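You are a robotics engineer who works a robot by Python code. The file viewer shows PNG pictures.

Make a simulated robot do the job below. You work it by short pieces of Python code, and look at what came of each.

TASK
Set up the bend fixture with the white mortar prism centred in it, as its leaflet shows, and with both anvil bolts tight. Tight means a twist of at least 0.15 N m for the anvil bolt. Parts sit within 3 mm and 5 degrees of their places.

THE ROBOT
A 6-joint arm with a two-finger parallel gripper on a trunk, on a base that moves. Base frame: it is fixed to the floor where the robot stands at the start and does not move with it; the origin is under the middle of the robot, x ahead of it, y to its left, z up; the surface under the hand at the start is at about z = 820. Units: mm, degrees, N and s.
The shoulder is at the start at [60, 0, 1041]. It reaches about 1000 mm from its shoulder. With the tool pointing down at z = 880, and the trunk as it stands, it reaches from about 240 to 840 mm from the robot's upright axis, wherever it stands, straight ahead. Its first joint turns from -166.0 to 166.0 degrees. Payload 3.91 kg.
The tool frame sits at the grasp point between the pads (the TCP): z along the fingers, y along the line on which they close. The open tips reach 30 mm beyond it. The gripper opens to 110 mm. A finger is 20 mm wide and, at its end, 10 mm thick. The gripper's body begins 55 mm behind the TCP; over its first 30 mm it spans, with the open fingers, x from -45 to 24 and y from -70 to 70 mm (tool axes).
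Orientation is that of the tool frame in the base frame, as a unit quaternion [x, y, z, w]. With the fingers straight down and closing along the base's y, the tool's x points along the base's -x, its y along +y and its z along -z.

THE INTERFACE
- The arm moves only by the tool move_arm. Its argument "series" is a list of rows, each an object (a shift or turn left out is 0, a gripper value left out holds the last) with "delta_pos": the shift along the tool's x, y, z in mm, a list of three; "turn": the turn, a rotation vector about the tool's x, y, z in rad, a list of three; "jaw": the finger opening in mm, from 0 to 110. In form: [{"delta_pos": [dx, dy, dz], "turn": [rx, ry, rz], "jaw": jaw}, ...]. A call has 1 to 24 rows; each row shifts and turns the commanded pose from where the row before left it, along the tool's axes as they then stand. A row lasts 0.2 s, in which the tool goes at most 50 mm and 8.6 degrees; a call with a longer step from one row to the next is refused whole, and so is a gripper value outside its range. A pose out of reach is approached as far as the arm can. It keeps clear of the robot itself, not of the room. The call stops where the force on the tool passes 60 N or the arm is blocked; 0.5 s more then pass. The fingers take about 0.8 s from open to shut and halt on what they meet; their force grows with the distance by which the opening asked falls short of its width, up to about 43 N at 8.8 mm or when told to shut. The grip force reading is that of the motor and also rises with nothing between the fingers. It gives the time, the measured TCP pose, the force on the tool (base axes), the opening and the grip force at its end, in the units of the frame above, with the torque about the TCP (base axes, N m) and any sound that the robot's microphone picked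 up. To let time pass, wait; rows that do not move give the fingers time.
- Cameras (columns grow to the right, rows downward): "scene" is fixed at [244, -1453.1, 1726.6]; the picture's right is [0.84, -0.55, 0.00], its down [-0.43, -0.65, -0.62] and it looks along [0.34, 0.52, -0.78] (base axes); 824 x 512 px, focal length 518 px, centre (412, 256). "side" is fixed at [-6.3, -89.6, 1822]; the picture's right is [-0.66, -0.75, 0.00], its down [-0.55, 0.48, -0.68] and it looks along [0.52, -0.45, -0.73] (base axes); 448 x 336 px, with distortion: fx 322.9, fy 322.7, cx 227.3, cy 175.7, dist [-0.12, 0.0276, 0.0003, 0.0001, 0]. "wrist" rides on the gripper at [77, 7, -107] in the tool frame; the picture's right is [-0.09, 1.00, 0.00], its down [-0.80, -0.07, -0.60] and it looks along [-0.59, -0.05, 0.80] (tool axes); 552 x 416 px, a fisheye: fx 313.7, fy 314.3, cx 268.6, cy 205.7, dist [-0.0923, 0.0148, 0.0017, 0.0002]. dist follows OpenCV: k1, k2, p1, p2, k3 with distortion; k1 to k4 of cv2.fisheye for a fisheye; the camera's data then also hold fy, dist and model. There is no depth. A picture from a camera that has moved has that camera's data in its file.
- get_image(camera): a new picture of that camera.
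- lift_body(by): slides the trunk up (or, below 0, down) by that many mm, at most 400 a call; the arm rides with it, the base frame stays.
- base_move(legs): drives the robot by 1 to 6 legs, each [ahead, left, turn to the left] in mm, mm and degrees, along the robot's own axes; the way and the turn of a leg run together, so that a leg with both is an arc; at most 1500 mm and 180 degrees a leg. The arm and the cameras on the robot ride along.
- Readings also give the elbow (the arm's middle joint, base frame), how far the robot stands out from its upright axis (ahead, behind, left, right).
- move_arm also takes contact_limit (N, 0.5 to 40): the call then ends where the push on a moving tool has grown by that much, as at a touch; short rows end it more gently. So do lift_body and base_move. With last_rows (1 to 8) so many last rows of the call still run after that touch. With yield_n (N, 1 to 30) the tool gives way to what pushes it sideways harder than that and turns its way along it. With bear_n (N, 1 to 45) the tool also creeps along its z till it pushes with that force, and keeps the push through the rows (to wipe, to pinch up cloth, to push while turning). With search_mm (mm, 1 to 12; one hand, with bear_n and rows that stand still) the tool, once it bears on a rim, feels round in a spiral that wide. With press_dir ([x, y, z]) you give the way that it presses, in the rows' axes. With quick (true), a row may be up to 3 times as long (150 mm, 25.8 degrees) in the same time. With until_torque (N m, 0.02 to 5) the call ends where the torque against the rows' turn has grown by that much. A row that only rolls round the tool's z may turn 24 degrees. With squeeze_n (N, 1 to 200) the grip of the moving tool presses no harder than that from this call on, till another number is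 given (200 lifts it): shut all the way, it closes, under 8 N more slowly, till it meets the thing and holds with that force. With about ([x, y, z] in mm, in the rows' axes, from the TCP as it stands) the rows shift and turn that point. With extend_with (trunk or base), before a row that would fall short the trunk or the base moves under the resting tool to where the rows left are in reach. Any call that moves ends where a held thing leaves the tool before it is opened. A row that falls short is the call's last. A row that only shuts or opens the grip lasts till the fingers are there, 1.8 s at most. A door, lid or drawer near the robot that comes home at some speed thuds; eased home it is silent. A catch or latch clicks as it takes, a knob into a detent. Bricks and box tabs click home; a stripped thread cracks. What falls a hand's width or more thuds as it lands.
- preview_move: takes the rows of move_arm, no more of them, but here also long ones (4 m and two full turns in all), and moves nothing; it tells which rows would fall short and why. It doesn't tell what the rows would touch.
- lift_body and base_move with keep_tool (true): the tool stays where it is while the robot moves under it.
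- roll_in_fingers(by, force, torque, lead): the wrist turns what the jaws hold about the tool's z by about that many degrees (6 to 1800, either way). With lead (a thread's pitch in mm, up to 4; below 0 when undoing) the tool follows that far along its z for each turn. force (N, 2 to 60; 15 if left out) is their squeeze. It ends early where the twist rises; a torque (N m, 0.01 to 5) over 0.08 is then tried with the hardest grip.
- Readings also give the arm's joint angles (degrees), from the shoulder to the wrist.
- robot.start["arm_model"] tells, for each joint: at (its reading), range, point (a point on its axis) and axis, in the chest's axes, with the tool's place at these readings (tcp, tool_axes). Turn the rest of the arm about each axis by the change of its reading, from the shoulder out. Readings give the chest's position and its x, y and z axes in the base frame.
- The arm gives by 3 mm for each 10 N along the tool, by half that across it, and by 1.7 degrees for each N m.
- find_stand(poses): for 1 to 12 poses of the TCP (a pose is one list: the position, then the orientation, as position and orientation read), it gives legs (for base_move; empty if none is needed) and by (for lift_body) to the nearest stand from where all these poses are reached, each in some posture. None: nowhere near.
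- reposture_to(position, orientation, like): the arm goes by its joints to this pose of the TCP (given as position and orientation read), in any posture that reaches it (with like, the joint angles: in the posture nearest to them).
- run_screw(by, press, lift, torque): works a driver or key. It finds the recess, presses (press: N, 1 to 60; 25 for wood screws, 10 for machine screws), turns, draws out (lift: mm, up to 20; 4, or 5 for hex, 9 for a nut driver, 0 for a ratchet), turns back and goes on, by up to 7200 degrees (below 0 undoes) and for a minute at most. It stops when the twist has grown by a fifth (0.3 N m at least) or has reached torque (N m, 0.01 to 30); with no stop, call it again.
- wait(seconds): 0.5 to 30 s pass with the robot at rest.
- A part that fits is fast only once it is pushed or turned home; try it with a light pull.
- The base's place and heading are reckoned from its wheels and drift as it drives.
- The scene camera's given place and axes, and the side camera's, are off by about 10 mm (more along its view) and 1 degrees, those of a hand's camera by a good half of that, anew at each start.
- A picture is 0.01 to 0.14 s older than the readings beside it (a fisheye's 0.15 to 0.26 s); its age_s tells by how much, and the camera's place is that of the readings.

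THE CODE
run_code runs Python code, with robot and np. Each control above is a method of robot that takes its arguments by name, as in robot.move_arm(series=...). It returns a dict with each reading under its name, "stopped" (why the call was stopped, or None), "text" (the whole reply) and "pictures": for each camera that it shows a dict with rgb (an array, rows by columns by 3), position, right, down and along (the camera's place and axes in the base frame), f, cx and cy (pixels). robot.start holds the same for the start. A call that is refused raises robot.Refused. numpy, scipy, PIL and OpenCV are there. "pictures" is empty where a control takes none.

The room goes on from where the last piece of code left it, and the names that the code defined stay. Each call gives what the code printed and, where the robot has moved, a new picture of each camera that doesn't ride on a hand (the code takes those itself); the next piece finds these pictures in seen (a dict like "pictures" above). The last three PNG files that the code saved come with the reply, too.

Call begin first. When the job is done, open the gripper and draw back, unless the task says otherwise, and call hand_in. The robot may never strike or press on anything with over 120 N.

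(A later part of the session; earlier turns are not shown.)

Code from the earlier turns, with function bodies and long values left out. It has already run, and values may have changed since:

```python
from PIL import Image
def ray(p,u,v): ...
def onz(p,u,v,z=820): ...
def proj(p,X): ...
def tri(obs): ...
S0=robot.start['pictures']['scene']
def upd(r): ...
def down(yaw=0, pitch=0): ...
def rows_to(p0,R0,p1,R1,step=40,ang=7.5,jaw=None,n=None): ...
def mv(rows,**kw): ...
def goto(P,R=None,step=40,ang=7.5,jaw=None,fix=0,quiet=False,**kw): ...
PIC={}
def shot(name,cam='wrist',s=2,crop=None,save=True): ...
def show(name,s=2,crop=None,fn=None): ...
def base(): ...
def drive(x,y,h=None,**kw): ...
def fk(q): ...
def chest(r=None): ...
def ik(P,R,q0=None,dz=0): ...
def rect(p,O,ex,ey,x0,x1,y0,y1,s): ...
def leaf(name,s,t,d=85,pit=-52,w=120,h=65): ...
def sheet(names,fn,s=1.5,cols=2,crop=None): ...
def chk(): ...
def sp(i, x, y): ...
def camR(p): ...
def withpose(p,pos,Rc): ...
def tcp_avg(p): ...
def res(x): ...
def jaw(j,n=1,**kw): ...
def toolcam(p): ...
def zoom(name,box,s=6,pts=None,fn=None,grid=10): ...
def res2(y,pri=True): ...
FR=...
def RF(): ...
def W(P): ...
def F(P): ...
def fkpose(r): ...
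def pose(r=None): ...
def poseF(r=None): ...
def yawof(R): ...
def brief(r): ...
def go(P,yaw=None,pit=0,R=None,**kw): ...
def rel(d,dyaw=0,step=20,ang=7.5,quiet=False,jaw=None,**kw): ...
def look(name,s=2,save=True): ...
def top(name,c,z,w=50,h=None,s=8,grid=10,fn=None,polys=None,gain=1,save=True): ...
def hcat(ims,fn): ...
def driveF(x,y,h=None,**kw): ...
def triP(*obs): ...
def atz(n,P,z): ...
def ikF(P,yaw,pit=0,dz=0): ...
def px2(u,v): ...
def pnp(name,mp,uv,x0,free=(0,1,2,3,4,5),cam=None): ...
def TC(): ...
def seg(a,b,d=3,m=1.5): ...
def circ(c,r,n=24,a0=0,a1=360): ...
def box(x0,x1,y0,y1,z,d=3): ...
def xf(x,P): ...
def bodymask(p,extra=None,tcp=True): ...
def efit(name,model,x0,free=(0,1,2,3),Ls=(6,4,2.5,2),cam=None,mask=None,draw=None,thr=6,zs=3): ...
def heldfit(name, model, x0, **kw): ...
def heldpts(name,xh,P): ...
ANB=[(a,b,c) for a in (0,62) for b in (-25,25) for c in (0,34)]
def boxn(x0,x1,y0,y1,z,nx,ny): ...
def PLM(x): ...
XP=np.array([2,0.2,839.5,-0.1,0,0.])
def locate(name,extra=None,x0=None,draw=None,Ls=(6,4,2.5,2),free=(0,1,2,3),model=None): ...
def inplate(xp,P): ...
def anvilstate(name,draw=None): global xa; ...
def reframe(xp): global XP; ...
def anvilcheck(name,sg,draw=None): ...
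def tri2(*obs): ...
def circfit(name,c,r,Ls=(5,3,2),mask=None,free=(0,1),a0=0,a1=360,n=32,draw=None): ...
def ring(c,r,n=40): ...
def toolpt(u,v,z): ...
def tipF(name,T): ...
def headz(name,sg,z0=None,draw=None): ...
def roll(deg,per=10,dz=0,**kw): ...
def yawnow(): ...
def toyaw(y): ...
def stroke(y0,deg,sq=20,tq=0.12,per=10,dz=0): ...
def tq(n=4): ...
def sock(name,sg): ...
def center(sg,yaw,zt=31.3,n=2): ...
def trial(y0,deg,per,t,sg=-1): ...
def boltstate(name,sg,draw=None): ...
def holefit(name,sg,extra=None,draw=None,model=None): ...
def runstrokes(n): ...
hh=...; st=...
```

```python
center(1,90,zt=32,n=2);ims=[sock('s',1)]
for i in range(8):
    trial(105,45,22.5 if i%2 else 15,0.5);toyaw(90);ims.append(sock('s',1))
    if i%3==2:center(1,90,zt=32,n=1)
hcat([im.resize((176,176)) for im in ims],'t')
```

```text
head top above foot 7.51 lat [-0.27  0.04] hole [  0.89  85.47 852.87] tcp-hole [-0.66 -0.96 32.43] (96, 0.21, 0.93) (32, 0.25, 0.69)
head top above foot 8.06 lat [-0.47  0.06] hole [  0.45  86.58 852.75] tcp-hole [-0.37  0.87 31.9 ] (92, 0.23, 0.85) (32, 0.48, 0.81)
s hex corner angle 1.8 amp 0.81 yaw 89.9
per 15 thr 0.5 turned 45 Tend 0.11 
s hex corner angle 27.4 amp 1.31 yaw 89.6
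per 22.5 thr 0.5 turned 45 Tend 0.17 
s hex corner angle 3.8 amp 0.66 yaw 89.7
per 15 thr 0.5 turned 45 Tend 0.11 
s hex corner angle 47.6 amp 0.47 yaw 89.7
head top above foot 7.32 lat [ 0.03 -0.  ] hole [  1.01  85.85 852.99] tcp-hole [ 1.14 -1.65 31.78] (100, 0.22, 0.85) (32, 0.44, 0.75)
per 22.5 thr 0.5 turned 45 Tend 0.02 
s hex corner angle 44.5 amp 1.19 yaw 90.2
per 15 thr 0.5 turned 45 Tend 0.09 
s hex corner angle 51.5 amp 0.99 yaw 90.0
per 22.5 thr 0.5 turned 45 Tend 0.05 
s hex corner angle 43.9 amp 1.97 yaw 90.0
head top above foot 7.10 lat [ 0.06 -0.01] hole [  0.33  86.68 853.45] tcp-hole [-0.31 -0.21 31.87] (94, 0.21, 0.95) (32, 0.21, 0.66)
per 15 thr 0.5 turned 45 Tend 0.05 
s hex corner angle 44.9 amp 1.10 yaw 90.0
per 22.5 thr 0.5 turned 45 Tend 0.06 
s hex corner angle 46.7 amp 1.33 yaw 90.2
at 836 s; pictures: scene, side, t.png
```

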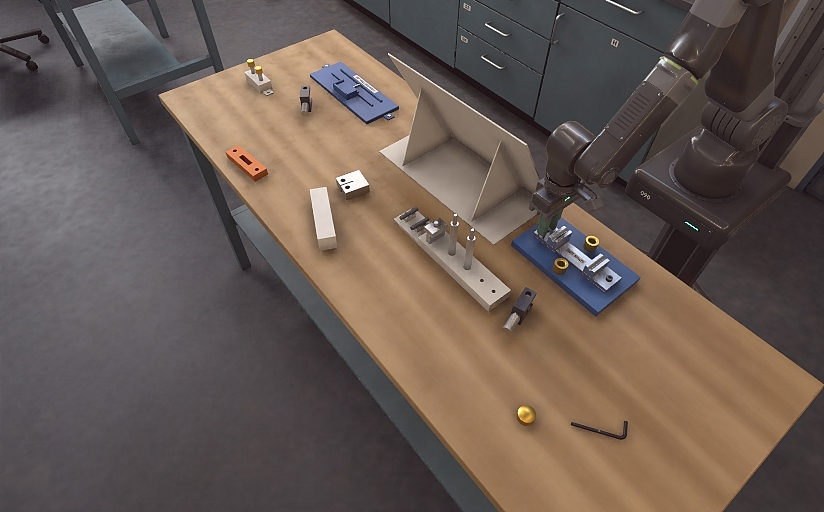

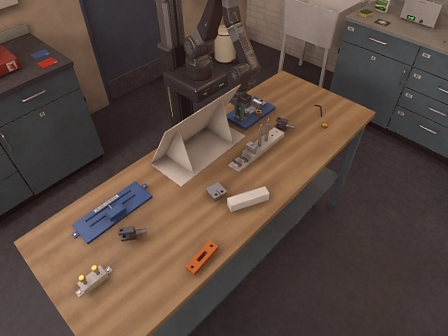

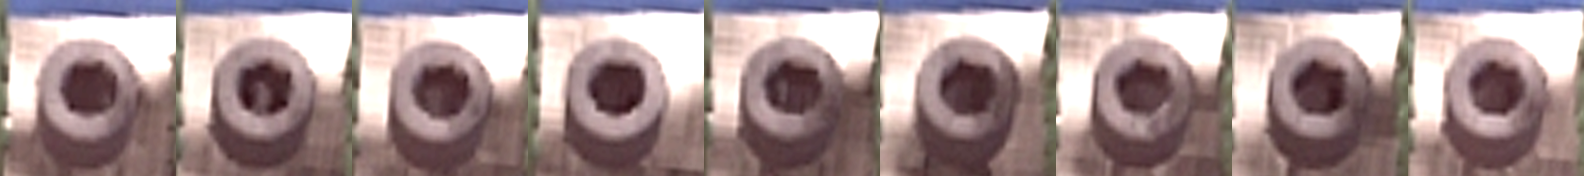

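```python
center(1,90,zt=31.5,n=2)
for deg in (18,22,26,22,24):trial(106,deg,24,0.5)
toyaw(90);center(1,90,zt=31.5,n=2);sock('s',1)
for t in (0.2,0.24):
    trial(106,44,8,t);toyaw(90);center(1,90,zt=31.5,n=1)
sock('s',1).save('t.png')
```

```text
head top above foot 7.16 lat [ 0.06 -0.01] hole [  0.5   86.62 853.65] tcp-hole [ 0.13 -0.64 31.98] (100, 0.23, 0.89) (32, 0.6, 0.53)
head top above foot 7.10 lat [ 0.14 -0.02] hole [  0.47  86.65 853.69] tcp-hole [ 0.15 -0.62 31.95] (100, 0.21, 0.9) (32, 0.54, 0.56)
per 24 thr 0.5 turned 18 Tend 0.12 
per 24 thr 0.5 turned 21 Tend 0.18 
per 24 thr 0.5 turned 26 Tend 0.16 
per 24 thr 0.5 turned 22 Tend 0.11 
per 24 thr 0.5 turned 24 Tend 0.15 
head top above foot 7.57 lat [-0.27  0.04] hole [  0.55  86.35 853.36] tcp-hole [-0.    0.58 32.4 ] (91, 0.23, 0.92) (31, 0.41, 0.68)
head top above foot 7.08 lat [ 0.02 -0.  ] hole [  0.5   86.42 853.33] tcp-hole [-0.04  0.25 31.82] (94, 0.21, 0.94) (31, 0.31, 0.74)
s hex corner angle 32.3 amp 1.34 yaw 89.9
per 8 thr 0.2 turned 14 Tend -0.08 stopped in row 3: 
head top above foot 7.14 lat [-0.04  0.01] hole [  0.38  86.02 853.07] tcp-hole [ 0.   -0.25 31.88] (90, 0.21, 0.97) (31, 0.43, 0.68)
per 8 thr 0.24 turned 13 Tend -0.1 stopped in row 3: 
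head top above foot 6.99 lat [ 0.13 -0.02] hole [  0.17  86.38 853.35] tcp-hole [-0.07  0.03 31.83] (90, 0.2, 0.96) (30, 0.31, 0.63)
s hex corner angle 35.5 amp 0.99 yaw 90.2
at 865 s; hardest force stop 85 N; pictures: scene, side, t.png
```

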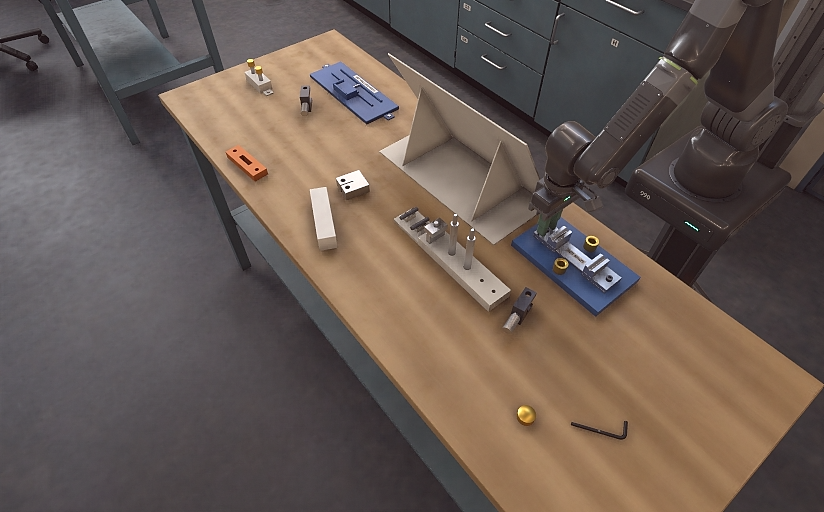

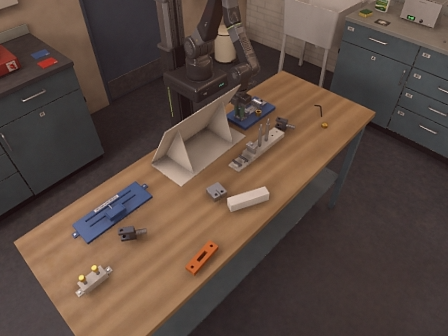

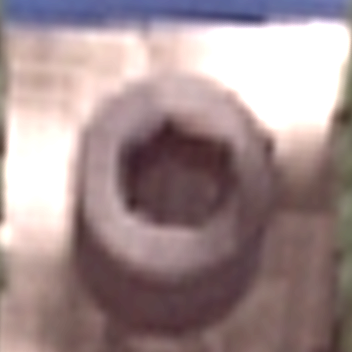

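```python
def mv(rows,**kw):
    out=None
    for i in range(0,len(rows),24):
        out=upd(robot.move_arm(series=rows[i:i+24],**kw))
        if out['stopped']:
            if 'asked' not in out['stopped']:print('!!! ',out['stopped'])
            break
        if 'out of reach' in out['text']:print('!!! short');break
    return out
rel([0,0,30],step=5,contact_limit=6);rel([0,-60,40],contact_limit=8)
go([20,-10,990],120,jaw=100);look('v1')
xp,e=locate('v1',[xf(np.r_[0,38*s,839.5,90*s,0,0],ANB) for s in (1,-1)]);print(xp,e)
go([60,-200,1100],180)
shot('sc',cam='scene',save=False)
a=PIC['sc']['rgb'].astype(float);b=S0['rgb'].astype(float)
Image.fromarray(np.clip(128+2*(a*b.mean()/a.mean()-b),0,255).astype(np.uint8)).crop((200,30,700,460)).resize((1250,1075)).save('diff.png')
```

```text
F: [  0.1  87.2 914.9] yaw 90.2 z [0.001, 0.004, -1.0] force [-0.2  0.5  0.4] T [-0.03 -0.03 -0.01] gap 21.2 gf 0.1 J [8.4, 37.5, 0.0, 100.0, -0.3, 42.5, 81.6]   ['stops so far: 1, the hardest at 85 N']
F: [  0.7  27.4 956.5] yaw 90.3 z [0.0, 0.005, -1.0] force [-0.4  0.1  0.9] T [ 0.02 -0.   -0.04] gap 21.2 gf 0.0 J [0.3, 31.5, 0.0, 100.7, -0.4, 47.8, 89.7]   ['stops so far: 1, the hardest at 85 N']
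F: [ 21.2 -13.7 988. ] yaw 119.9 z [-0.005, 0.001, -1.0] force [-0.9 -0.2 -0.4] T [ 0.01 -0.02  0.04] gap 100.5 gf 0.1 J [-5.5, 25.4, 0.0, 103.3, -0.1, 51.0, 65.6]   ['stops so far: 1, the hardest at 85 N']
[  1.2   -0.56 839.24   0.05   0.     0.  ] (197, 0.12, 0.97)
F: [  59.8 -196.1 1101.8] yaw -180.0 z [-0.002, 0.001, -1.0] force [ 0.3 -0.3  0.3] T [-0.02  0.01  0.03] gap 100.5 gf 0.1 J [-33.2, 14.7, 0.0, 95.1, -0.1, 70.1, 33.2]   ['stops so far: 1, the hardest at 85 N']
at 875 s; pictures: scene, side, v1.png, diff.png
```

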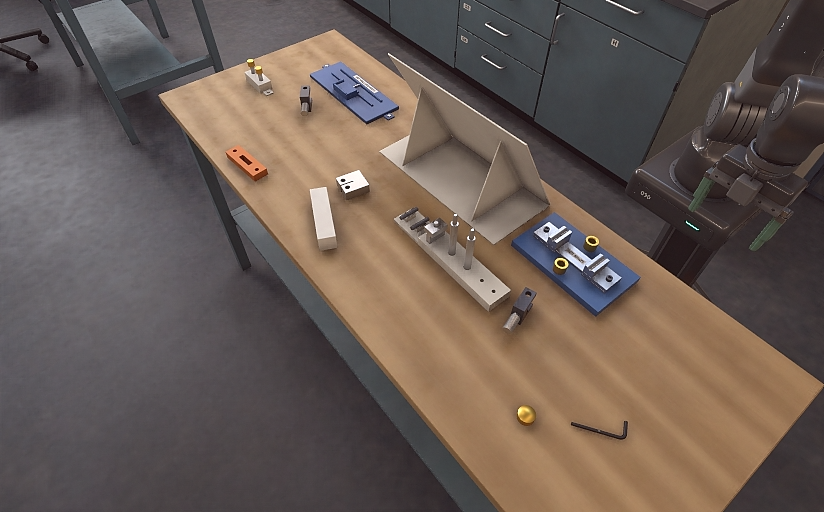

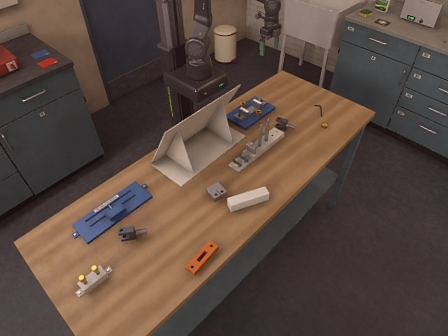

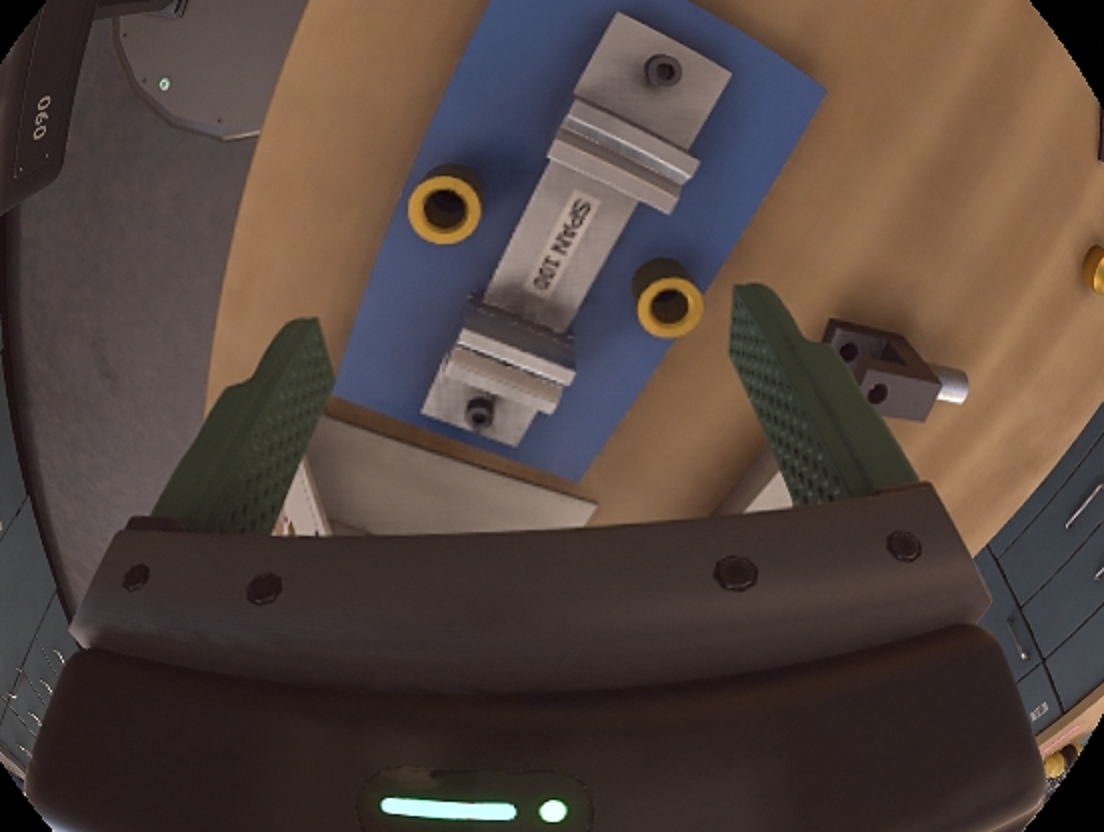

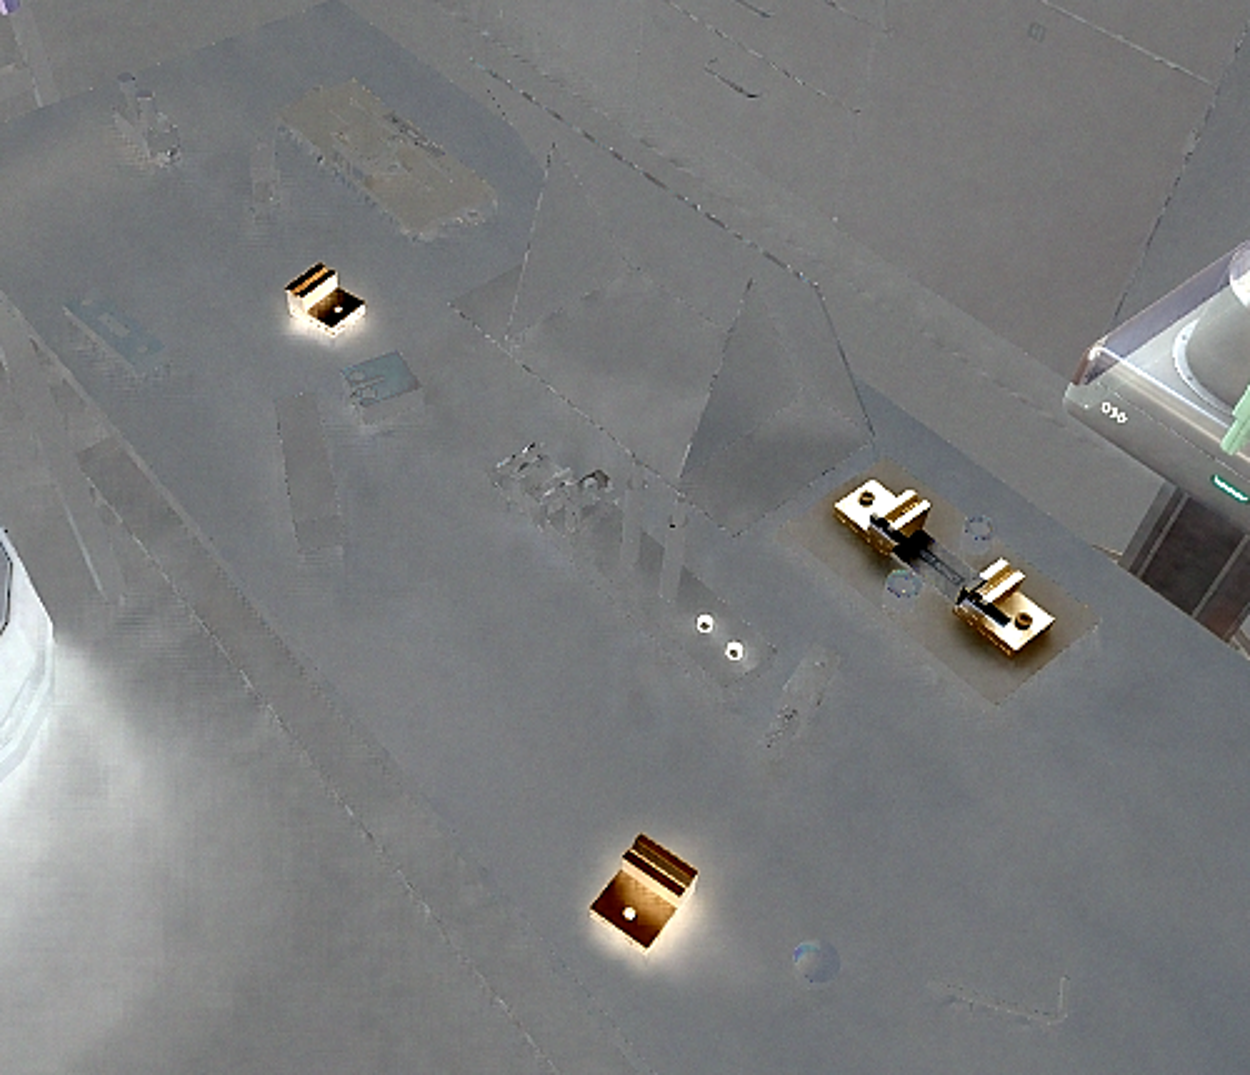

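```python
go([110,-42,1200],180)
driveF(600,-60);driveF(600,-560);driveF(580,-960,180)
look('f3');p=PIC['f3']
p0,R0=poseF()
go(p0,150,-25);look('f3')
```

```text
F: [ 110.   -42.1 1197. ] yaw -179.9 z [-0.001, -0.0, -1.0] force [-0.7  0.2  0.6] T [-0.01  0.01 -0.01] gap 100.5 gf 0.0 J [-12.5, -0.9, 0.0, 94.9, 0.0, 85.9, 12.4]   ['stops so far: 1, the hardest at 85 N']
base [1447.7, -1049.3, -168.1] [1447.9, -1049.3, -168.1] None
baseF [599.77 -60.05   0.  ] 179.70656380418296
base [1553.5, -1534.5, -167.1] [1553.5, -1534.5, -167.1] None
baseF [ 600.51 -556.61    0.  ] 180.70656380418296
base [1619.8, -1925.1, -166.3] [1619.8, -1925.2, -166.3] None
baseF [ 582.79 -952.5     0.  ] 181.50656380418295
!!! short
F: [ 219.8 -960.5 1197. ] yaw 166.8 z [-0.191, 0.071, -0.979] force [-0.4  0.5  0.2] T [-0.02  0.02  0.  ] gap 100.5 gf 0.0 J [-17.6, -5.9, 0.0, 100.9, -7.6, 76.0, 33.1]   ["out of reach, approached as far as the arm can: row 4 (row 4: the arm would meet the robot's body; short by 1.0 mm and 7.0 degrees)", 'stops so far: 1, the hardest at 85 N']
at 888 s; pictures: scene, side, f3.png
```

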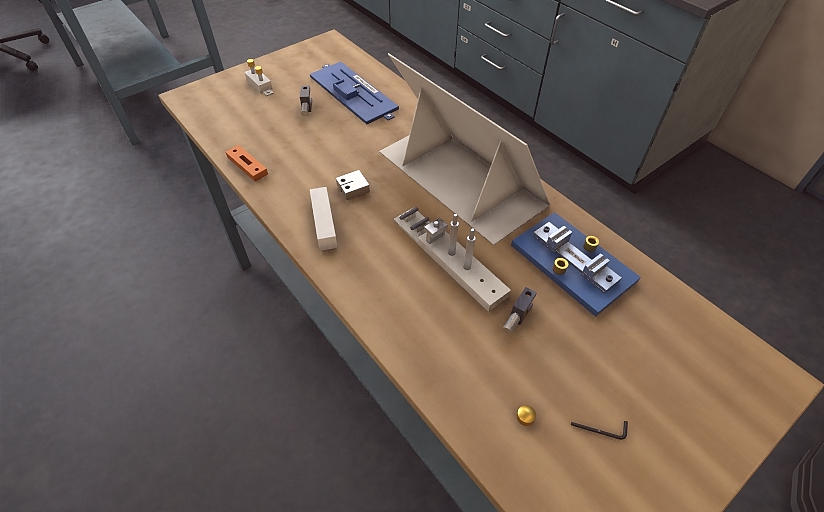

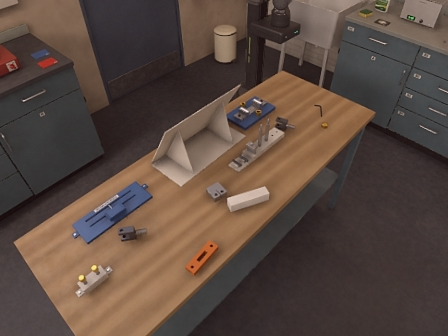

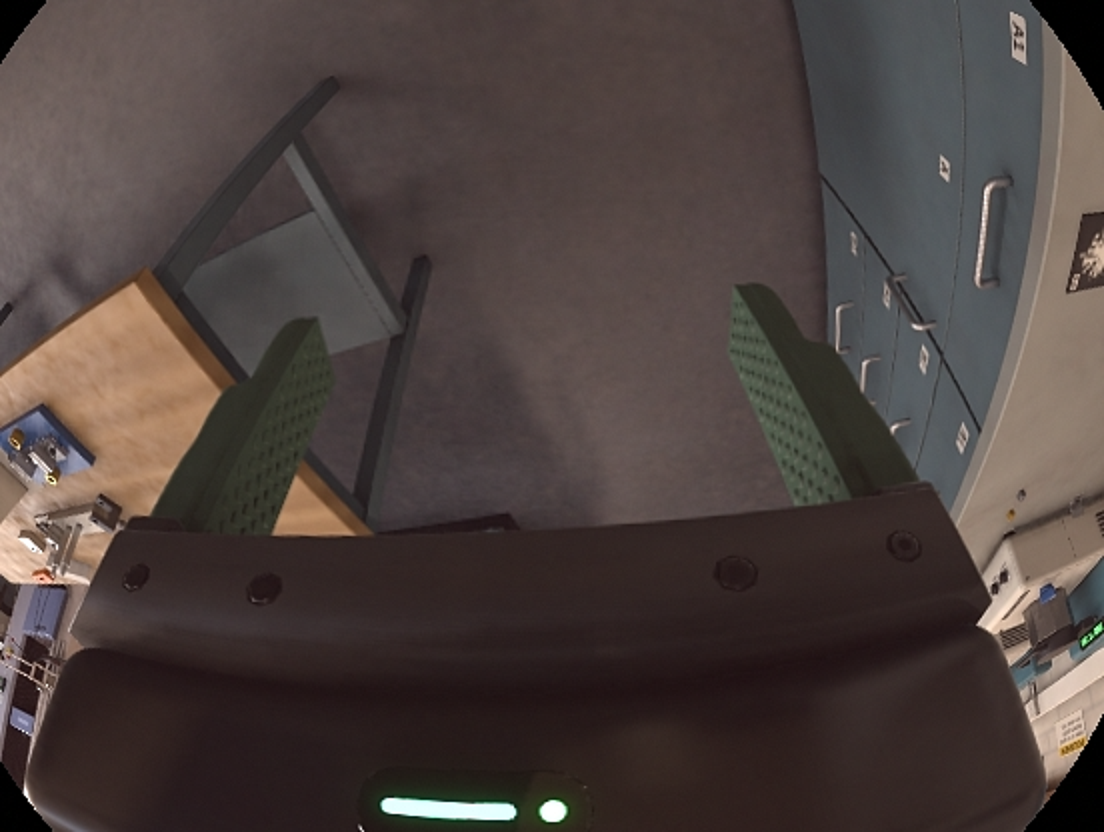

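```python
p=PIC['f3']
for u,v,z in [(143,268,820),(370,533,820),(330,80,0),(422,258,0),(822,175,100),(795,0,100),(1000,400,900),(510,515,0)]:print(onz(p,*px2(u,v),z))
go([200,-960,1200],181)
driveF(-150,-930);driveF(-900,-930,90)
look('f4',save=False)
p0,R0=poseF();go(p0+[0,60,0],70,-15);look('f4')
```

```text
[ 159.28 -500.78  820.  ]
[-360.61 -507.89  820.  ]
[ 114.93 -439.39    0.  ]
[-411.84 -440.82    0.  ]
[ -376.28 -1415.9    100.  ]
[   45.02 -1413.23   100.  ]
[ -231.83 -1373.58   900.  ]
[-1557.29  -261.92     0.  ]
F: [ 199.8 -959.6 1199.6] yaw -179.2 z [-0.0, -0.0, -1.0] force [-0.4 -0.5 -1.4] T [ 0.01 -0.01  0.01] gap 100.5 gf 0.0 J [-11.7, 1.9, 0.0, 92.0, 0.0, 86.1, 12.1]   ['stops so far: 1, the hardest at 85 N']
base [913.5, -2041.3, -168.2] [913.6, -2041.3, -168.2] None
baseF [-132.   -916.82    0.  ] 179.60656380418297
base [168.5, -2229.1, 105.4] [168.5, -2229.1, 105.4] None
baseF [-899.96 -943.01    0.  ] 93.20656380418296
F: [-923.3 -494.2 1197.8] yaw 70.1 z [0.084, 0.244, -0.966] force [-0.3  0.1 -0.1] T [-0.01  0.01  0.02] gap 100.5 gf 0.1 J [-14.0, 4.0, 0.0, 93.2, -9.3, 70.9, 39.2]   ['stops so far: 1, the hardest at 85 N']
at 904 s; pictures: scene, side, f4.png
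```

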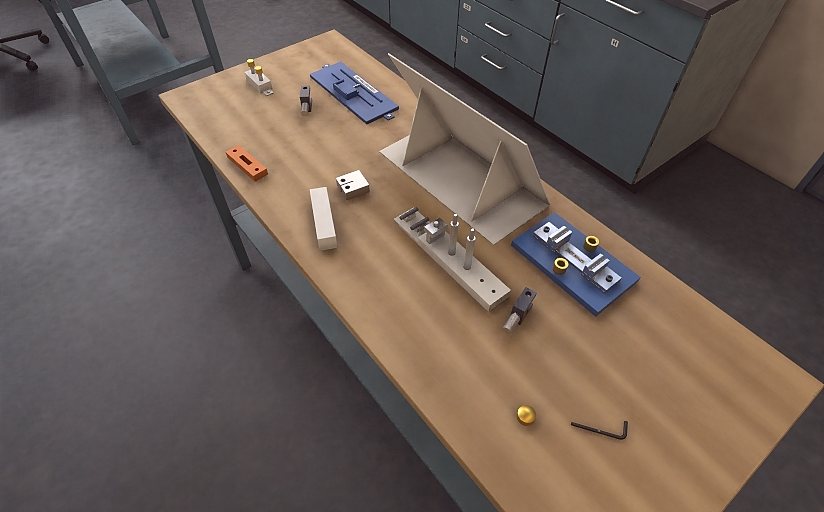

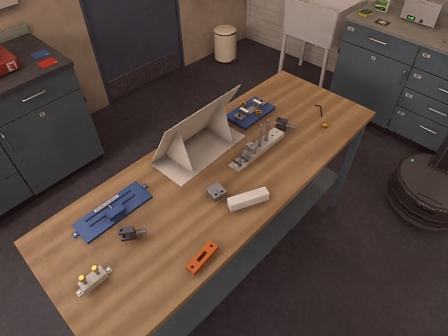

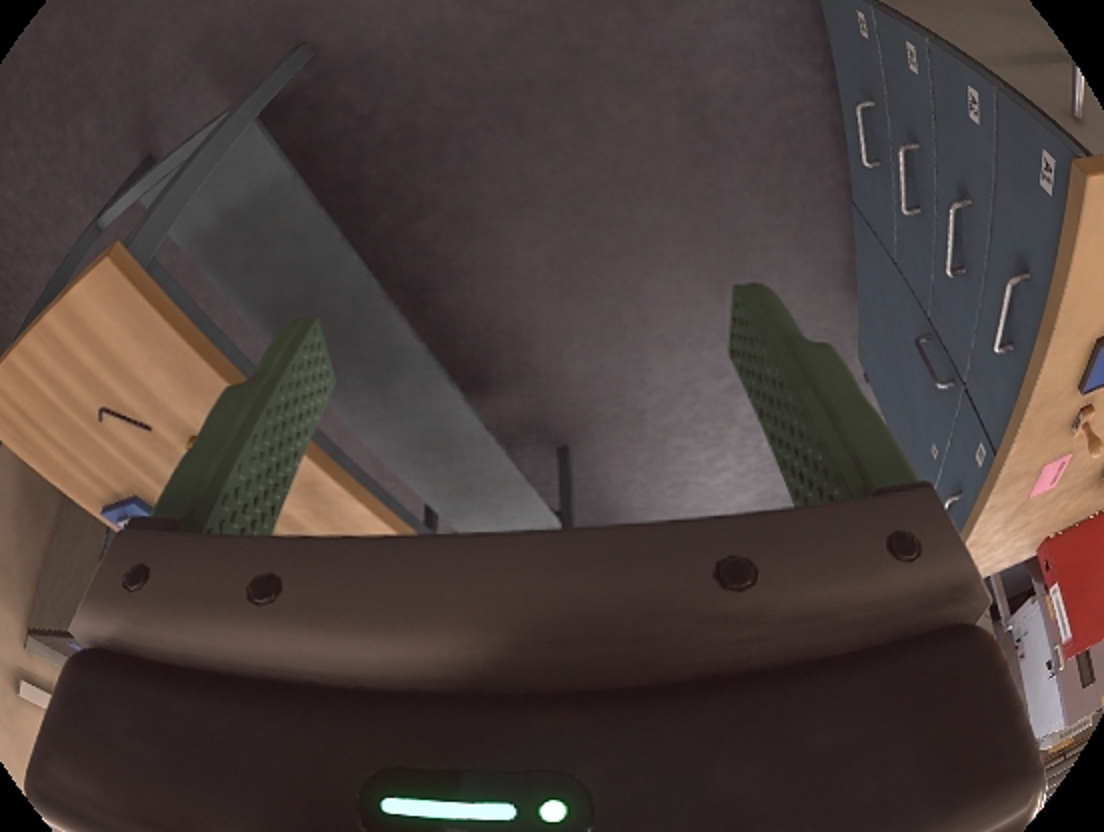

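```python
p=PIC['f4']
for u,v,z in [(113,243,820),(410,533,820),(305,48,0),(563,448,0),(853,202,100),(1073,158,900),(966,543,900),(260,120,200),(555,523,200)]:print(onz(p,*px2(u,v),z))
go([-920,-550,1200],93)
driveF(-880,20,0)
p0,R0=poseF();go([-330,0,1130],0,-10);look('f5')
```

```text
[-458.65 -509.91  820.  ]
[-434.56  124.62  820.  ]
[-401.02 -473.92    0.  ]
[-334.53 1088.48    0.  ]
[-1406.6    355.14   100.  ]
[-1373.1   -273.95   900.  ]
[-1367.28   587.6    900.  ]
[-323.03 -415.38  200.  ]
[-231.97 1238.44  200.  ]
F: [-919.2 -551.  1201.2] yaw 92.8 z [0.001, 0.004, -1.0] force [-0.1 -1.1  0.4] T [ 0.02 -0.01  0.  ] gap 100.5 gf 0.1 J [-11.0, 2.3, 0.0, 91.4, -0.1, 86.1, 11.3]   ['stops so far: 1, the hardest at 85 N']
base [-10.9, -1311.3, 8.5] [-10.9, -1311.3, 8.5] None
baseF [-881.46   -8.03    0.  ] 356.30656380418293
F: [-332.2   -0.4 1127.8] yaw -0.0 z [0.171, 0.002, -0.985] force [ 0.4 -0.5  0.4] T [ 0.    0.   -0.01] gap 100.5 gf 0.1 J [-13.4, 21.7, 0.0, 82.6, -1.7, 66.0, 10.4]   ['stops so far: 1, the hardest at 85 N']
at 917 s; pictures: scene, side, f5.png
```

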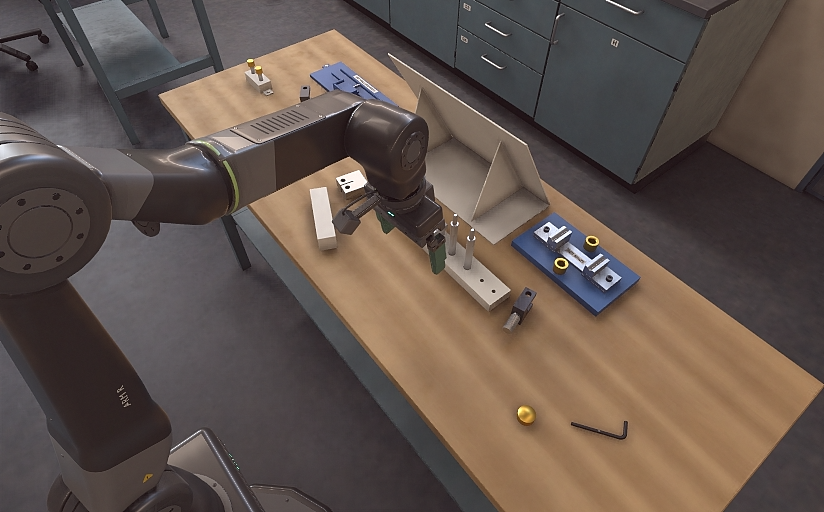

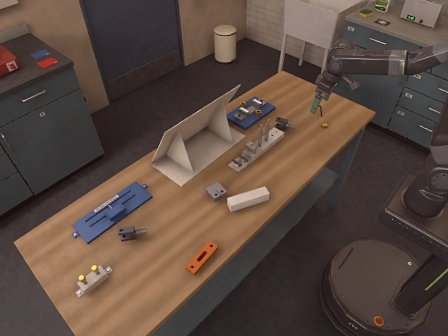

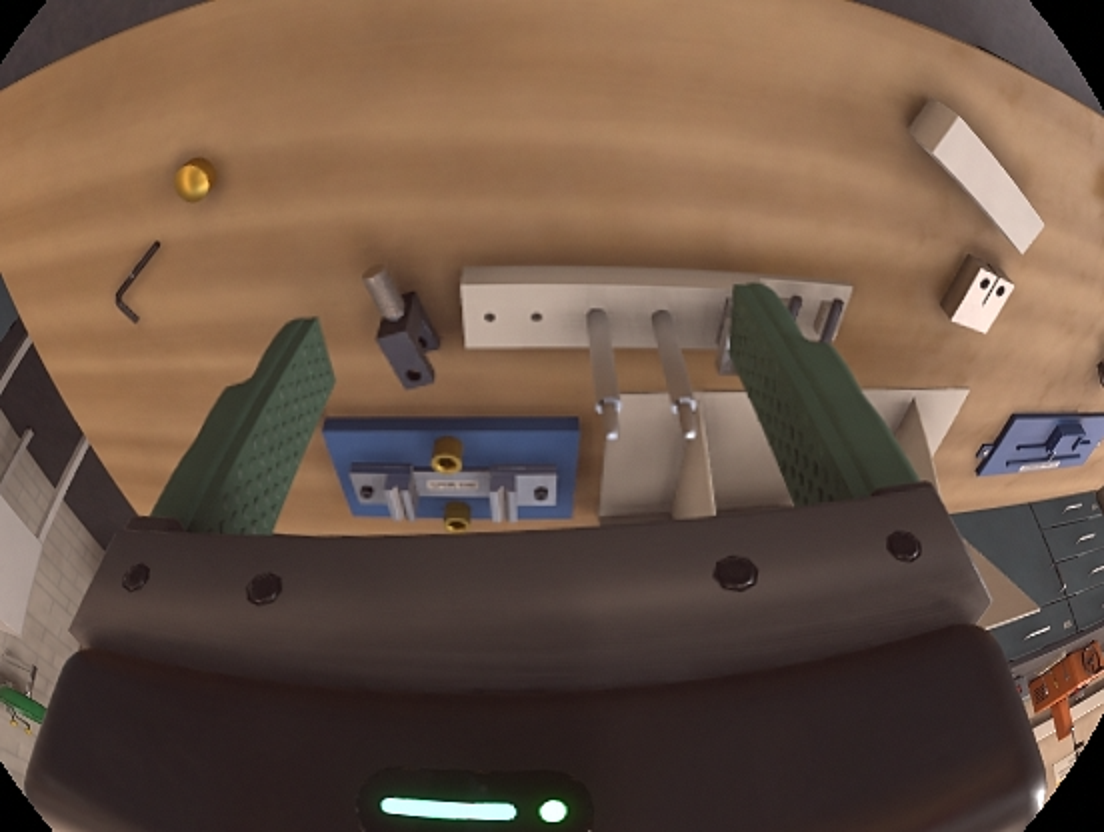

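```python
x,e=pnp('f5',[(-70,-120,0),(-70,120,0),(70,120,0),(70,-120,0),(-50,0,22)],[px2(324,431),px2(579,430),px2(573,517),px2(355,517),px2(447,461)],XP,free=(0,1,3));print(x,e)
p=PIC['f5']
print('edge',[inplate(x,onz(p,*px2(u,v),819)) for u,v in [(0,90),(210,0),(850,0),(1100,112)]])
reframe(x);b=base();print(F([b[0],b[1],0]),b[2]-FR['a'])
```

```text
[  51.68 -107.15  840.06   -4.54    0.      0.  ] 0.7
edge [array([-472.84, -378.06,  -21.06]), array([-469.43, -136.65,  -21.06]), array([-464.34,  293.  ,  -21.06]), array([-462.79,  606.25,  -21.06])]
frame {'o': array([  922.12, -1211.1 ,     0.  ]), 'a': np.float64(7.657423781365209)}
[-938.05   25.01    0.  ] 0.8425762186347914
at 917 s; pictures: none, as the robot has not moved
```

```python
go([-480,0,1130],0,0)
driveF(-800,40,0);driveF(-765,40)
r=upd(robot.lift_body(by=60));print(r['chest position'],r['trunk travel left (down, up)'])
go([-200,-60,1080],0);go([-70,-40,1000],0)
look('v2')
def ANX():return [xf(np.r_[0,38*s,839.5,90*s,0,0],ANB) for s in (1,-1)]
xp,e=locate('v2',ANX(),Ls=(12,9,6,4,2.5,2),draw='d2');print(xp,e)
```

```text
F: [-479.3    0.6 1130.3] yaw 0.1 z [0.003, -0.002, -1.0] force [-0.9 -0.2  1.1] T [0.   0.01 0.  ] gap 100.5 gf 0.0 J [-5.1, 14.3, 0.0, 90.7, -0.1, 74.8, 5.9]   ['stops so far: 1, the hardest at 85 N']
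base [124.5, -1279.3, 7.8] [124.6, -1279.3, 7.8] None
baseF [-799.5    38.67    0.  ] 0.1425762186347912
base [158.7, -1271.1, 7.7] [158.8, -1271.1, 7.7] None
baseF [-764.51   42.24    0.  ] 0.04257621863479155
[157.7, -1273.1, 1105.4] [-523.0, 17.0]
F: [-199.5  -61.1 1079.8] yaw -0.1 z [-0.003, -0.001, -1.0] force [-0.5  0.1 -0.4] T [0.02 0.04 0.  ] gap 100.5 gf 0.0 J [4.3, 35.5, 0.0, 80.1, 0.0, 64.5, -4.0]   ['stops so far: 1, the hardest at 85 N']
F: [ -72.7  -40.2 1003.9] yaw -0.1 z [-0.0, 0.002, -1.0] force [ 0.1  0.1 -1.2] T [-0.   -0.01  0.02] gap 100.5 gf 0.1 J [1.7, 54.7, 0.0, 58.2, 0.1, 67.1, -1.5]   ['stops so far: 1, the hardest at 85 N']
[  1.14  -1.16 839.49  -0.65   0.     0.  ] (214, 0.16, 0.99)
at 928 s; pictures: scene, side, v2.png, d2.png
```

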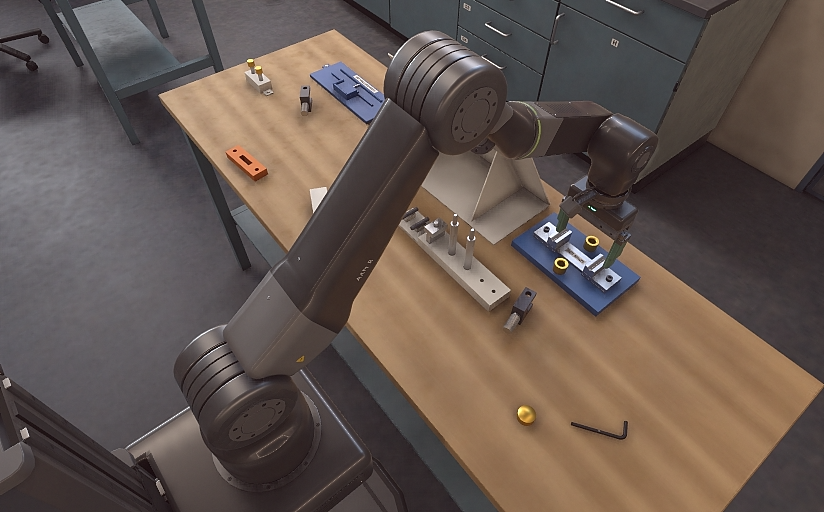

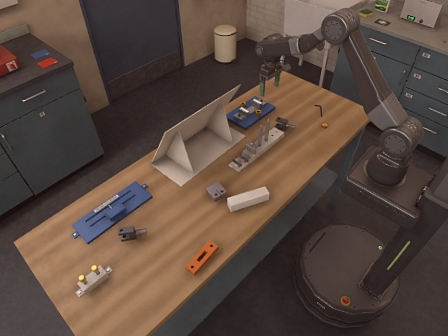

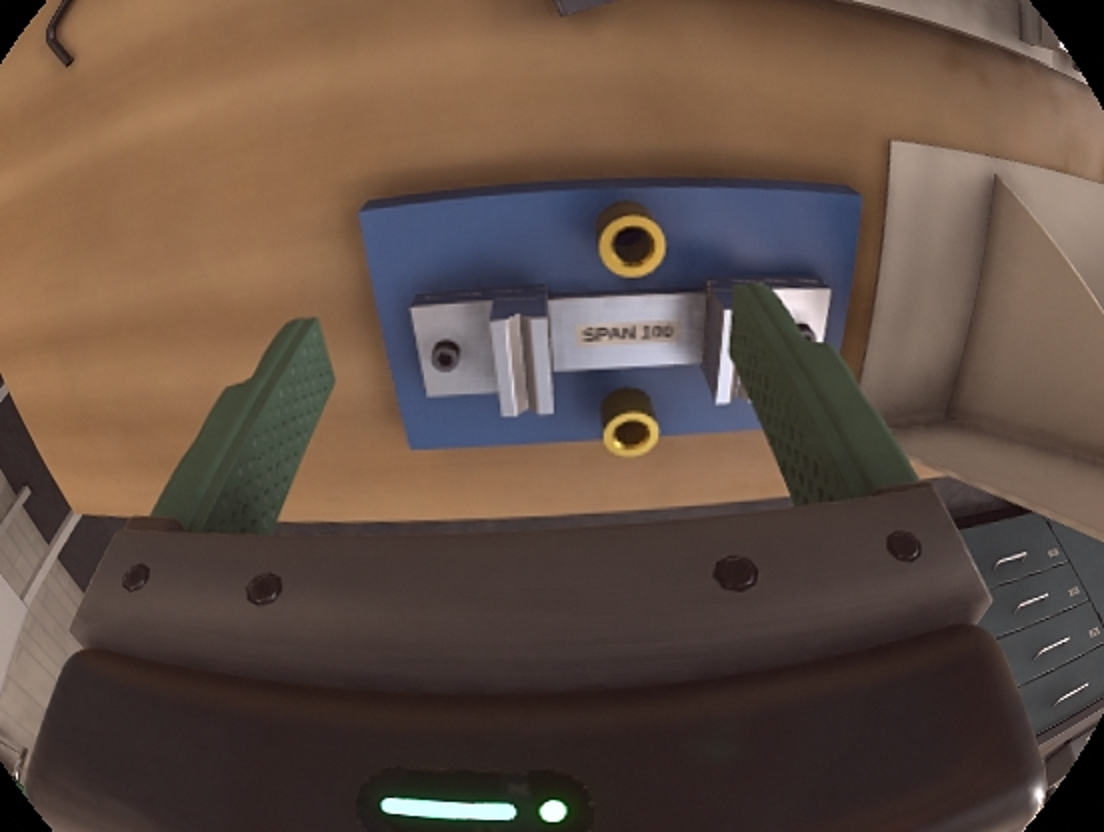

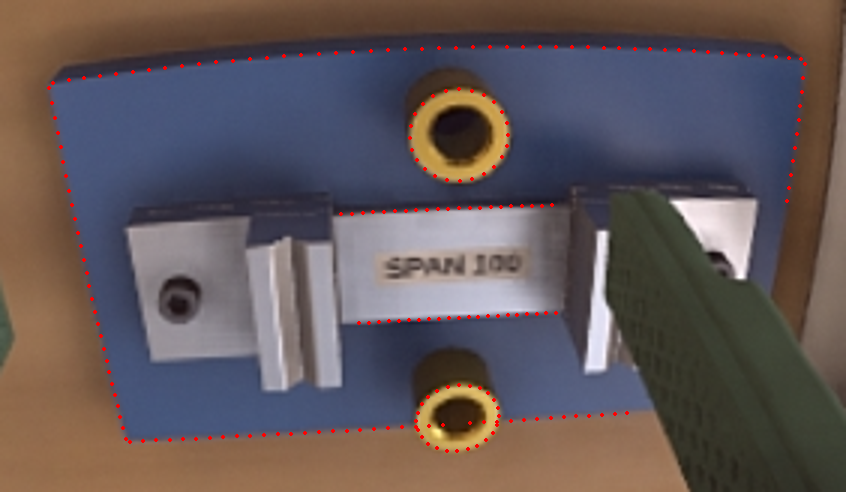

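```python
reframe(xp)
go([-270,-40,1060],0);go([-290,200,1060],0);go([-240,300,950],0);look('r3')
go([-205,345,950],-90);look('r4')
```

```text
frame {'o': array([  923.41, -1212.09,     0.  ]), 'a': np.float64(7.009859348063317)}
F: [-270.4  -40.2 1057.7] yaw 0.0 z [0.001, -0.005, -1.0] force [0.7 0.5 0.4] T [ 0.01 -0.03  0.  ] gap 100.5 gf 0.0 J [1.9, 29.5, 0.0, 94.6, -0.3, 55.8, -1.0]   ['stops so far: 1, the hardest at 85 N']
F: [-287.1  201.3 1062.3] yaw 0.0 z [-0.002, 0.002, -1.0] force [-0.1  0.3 -0.7] T [-0.01  0.01 -0.02] gap 100.5 gf 0.0 J [-29.0, 30.0, 0.0, 92.7, 0.2, 57.3, 29.7]   ['stops so far: 1, the hardest at 85 N']
F: [-244.  301.  951.] yaw 0.0 z [-0.003, -0.0, -1.0] force [ 0.3  0.7 -0.7] T [-0.01  0.03 -0.01] gap 100.5 gf 0.0 J [-35.9, 48.6, 0.0, 82.0, 0.1, 49.5, 36.6]   ['stops so far: 1, the hardest at 85 N']
F: [-201.2  344.4  947.9] yaw -90.1 z [0.005, 0.002, -1.0] force [ 0.6  0.8 -0.6] T [-0.01 -0.01 -0.04] gap 100.5 gf 0.2 J [-36.9, 54.2, 0.0, 70.3, 0.0, 55.2, 127.9]   ['stops so far: 1, the hardest at 85 N']
at 937 s; pictures: scene, side, r3.png, r4.png
```

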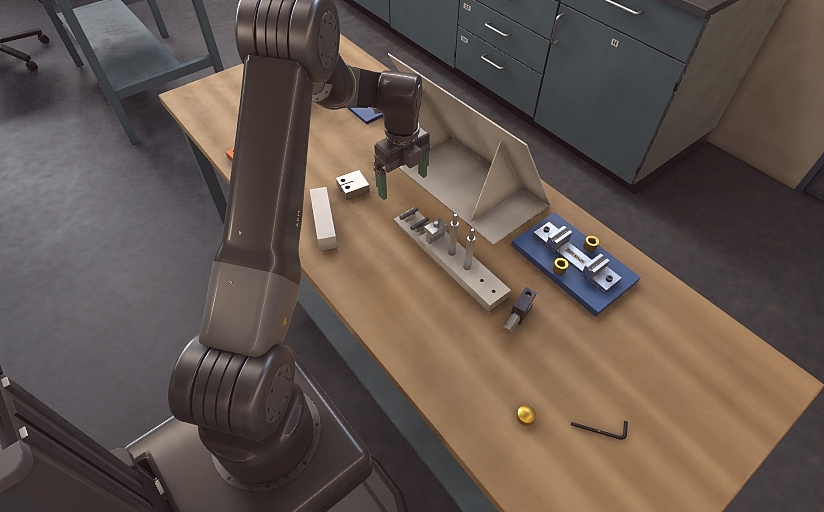

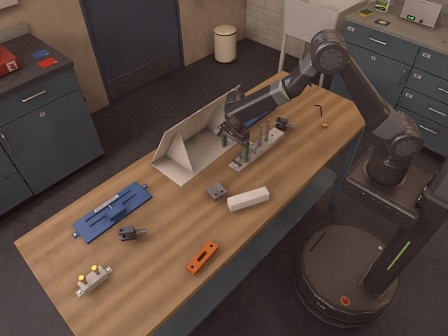

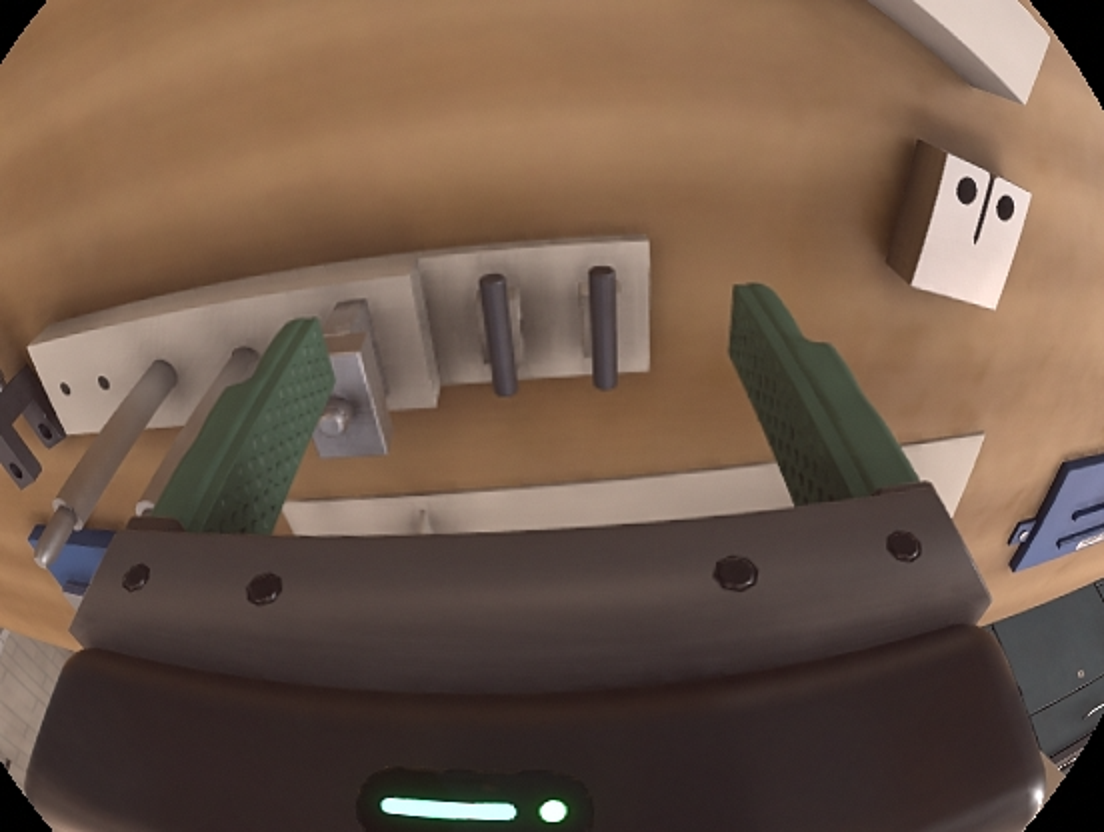

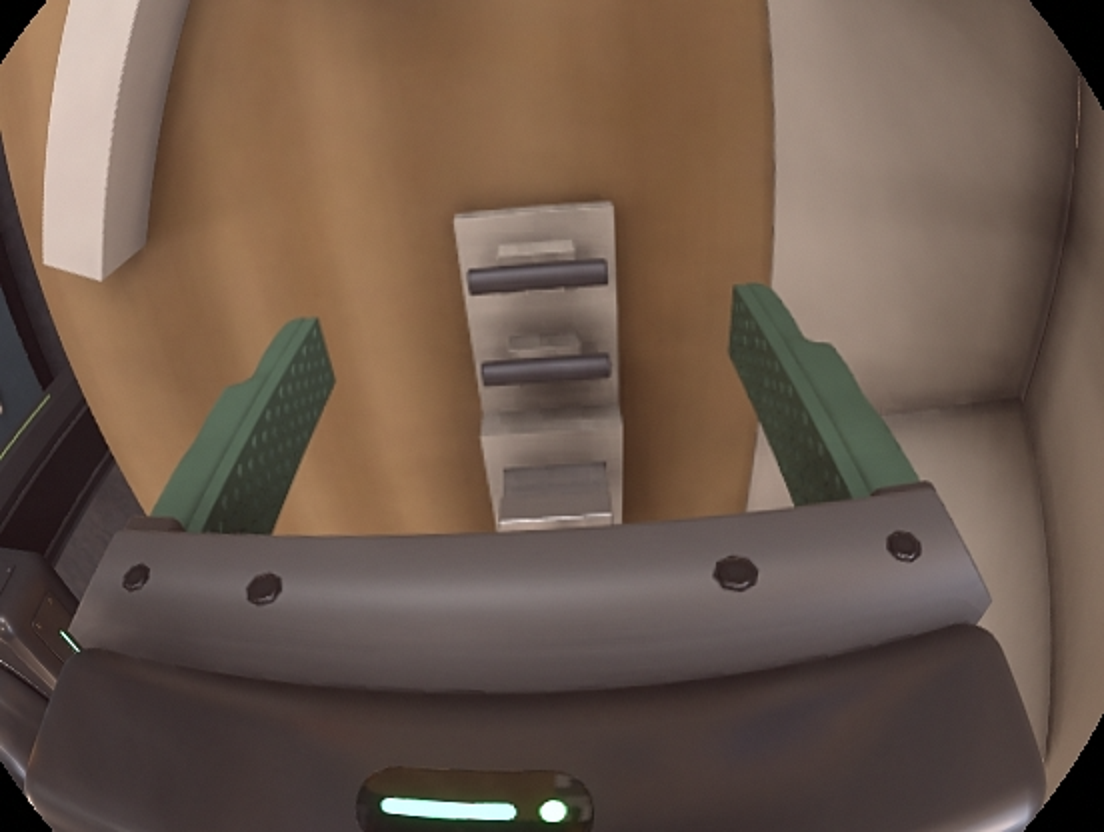

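```python
for a,b in [((493,282),(482,375)),((505,389),(610,366)),((601,274),(469,283)),((605,382),(607,271))]:print(tri2(('r3',*a),('r4',*b)))
print('rack low',tri2(('r3',649,240),('r4',454,217)),tri2(('r3',649,371),('r4',613,203)))
hcat([top('r3',(-199,300),846,40,55,s=9,grid=5,save=False),top('r4',(-199,300),846,40,55,s=9,grid=5,save=False)],'t')
```

```text
(array([-223.72,  286.5 ,  843.71]), np.float64(0.6))
(array([-173.81,  284.86,  840.11]), np.float64(0.03))
(array([-223.53,  325.82,  843.02]), np.float64(0.59))
(array([-173.8 ,  325.65,  839.87]), np.float64(0.06))
rack low (array([-228.81,  346.33,  824.44]), np.float64(0.22)) (array([-168.62,  346.65,  824.71]), np.float64(0.67))
at 937 s; pictures: t.png
```

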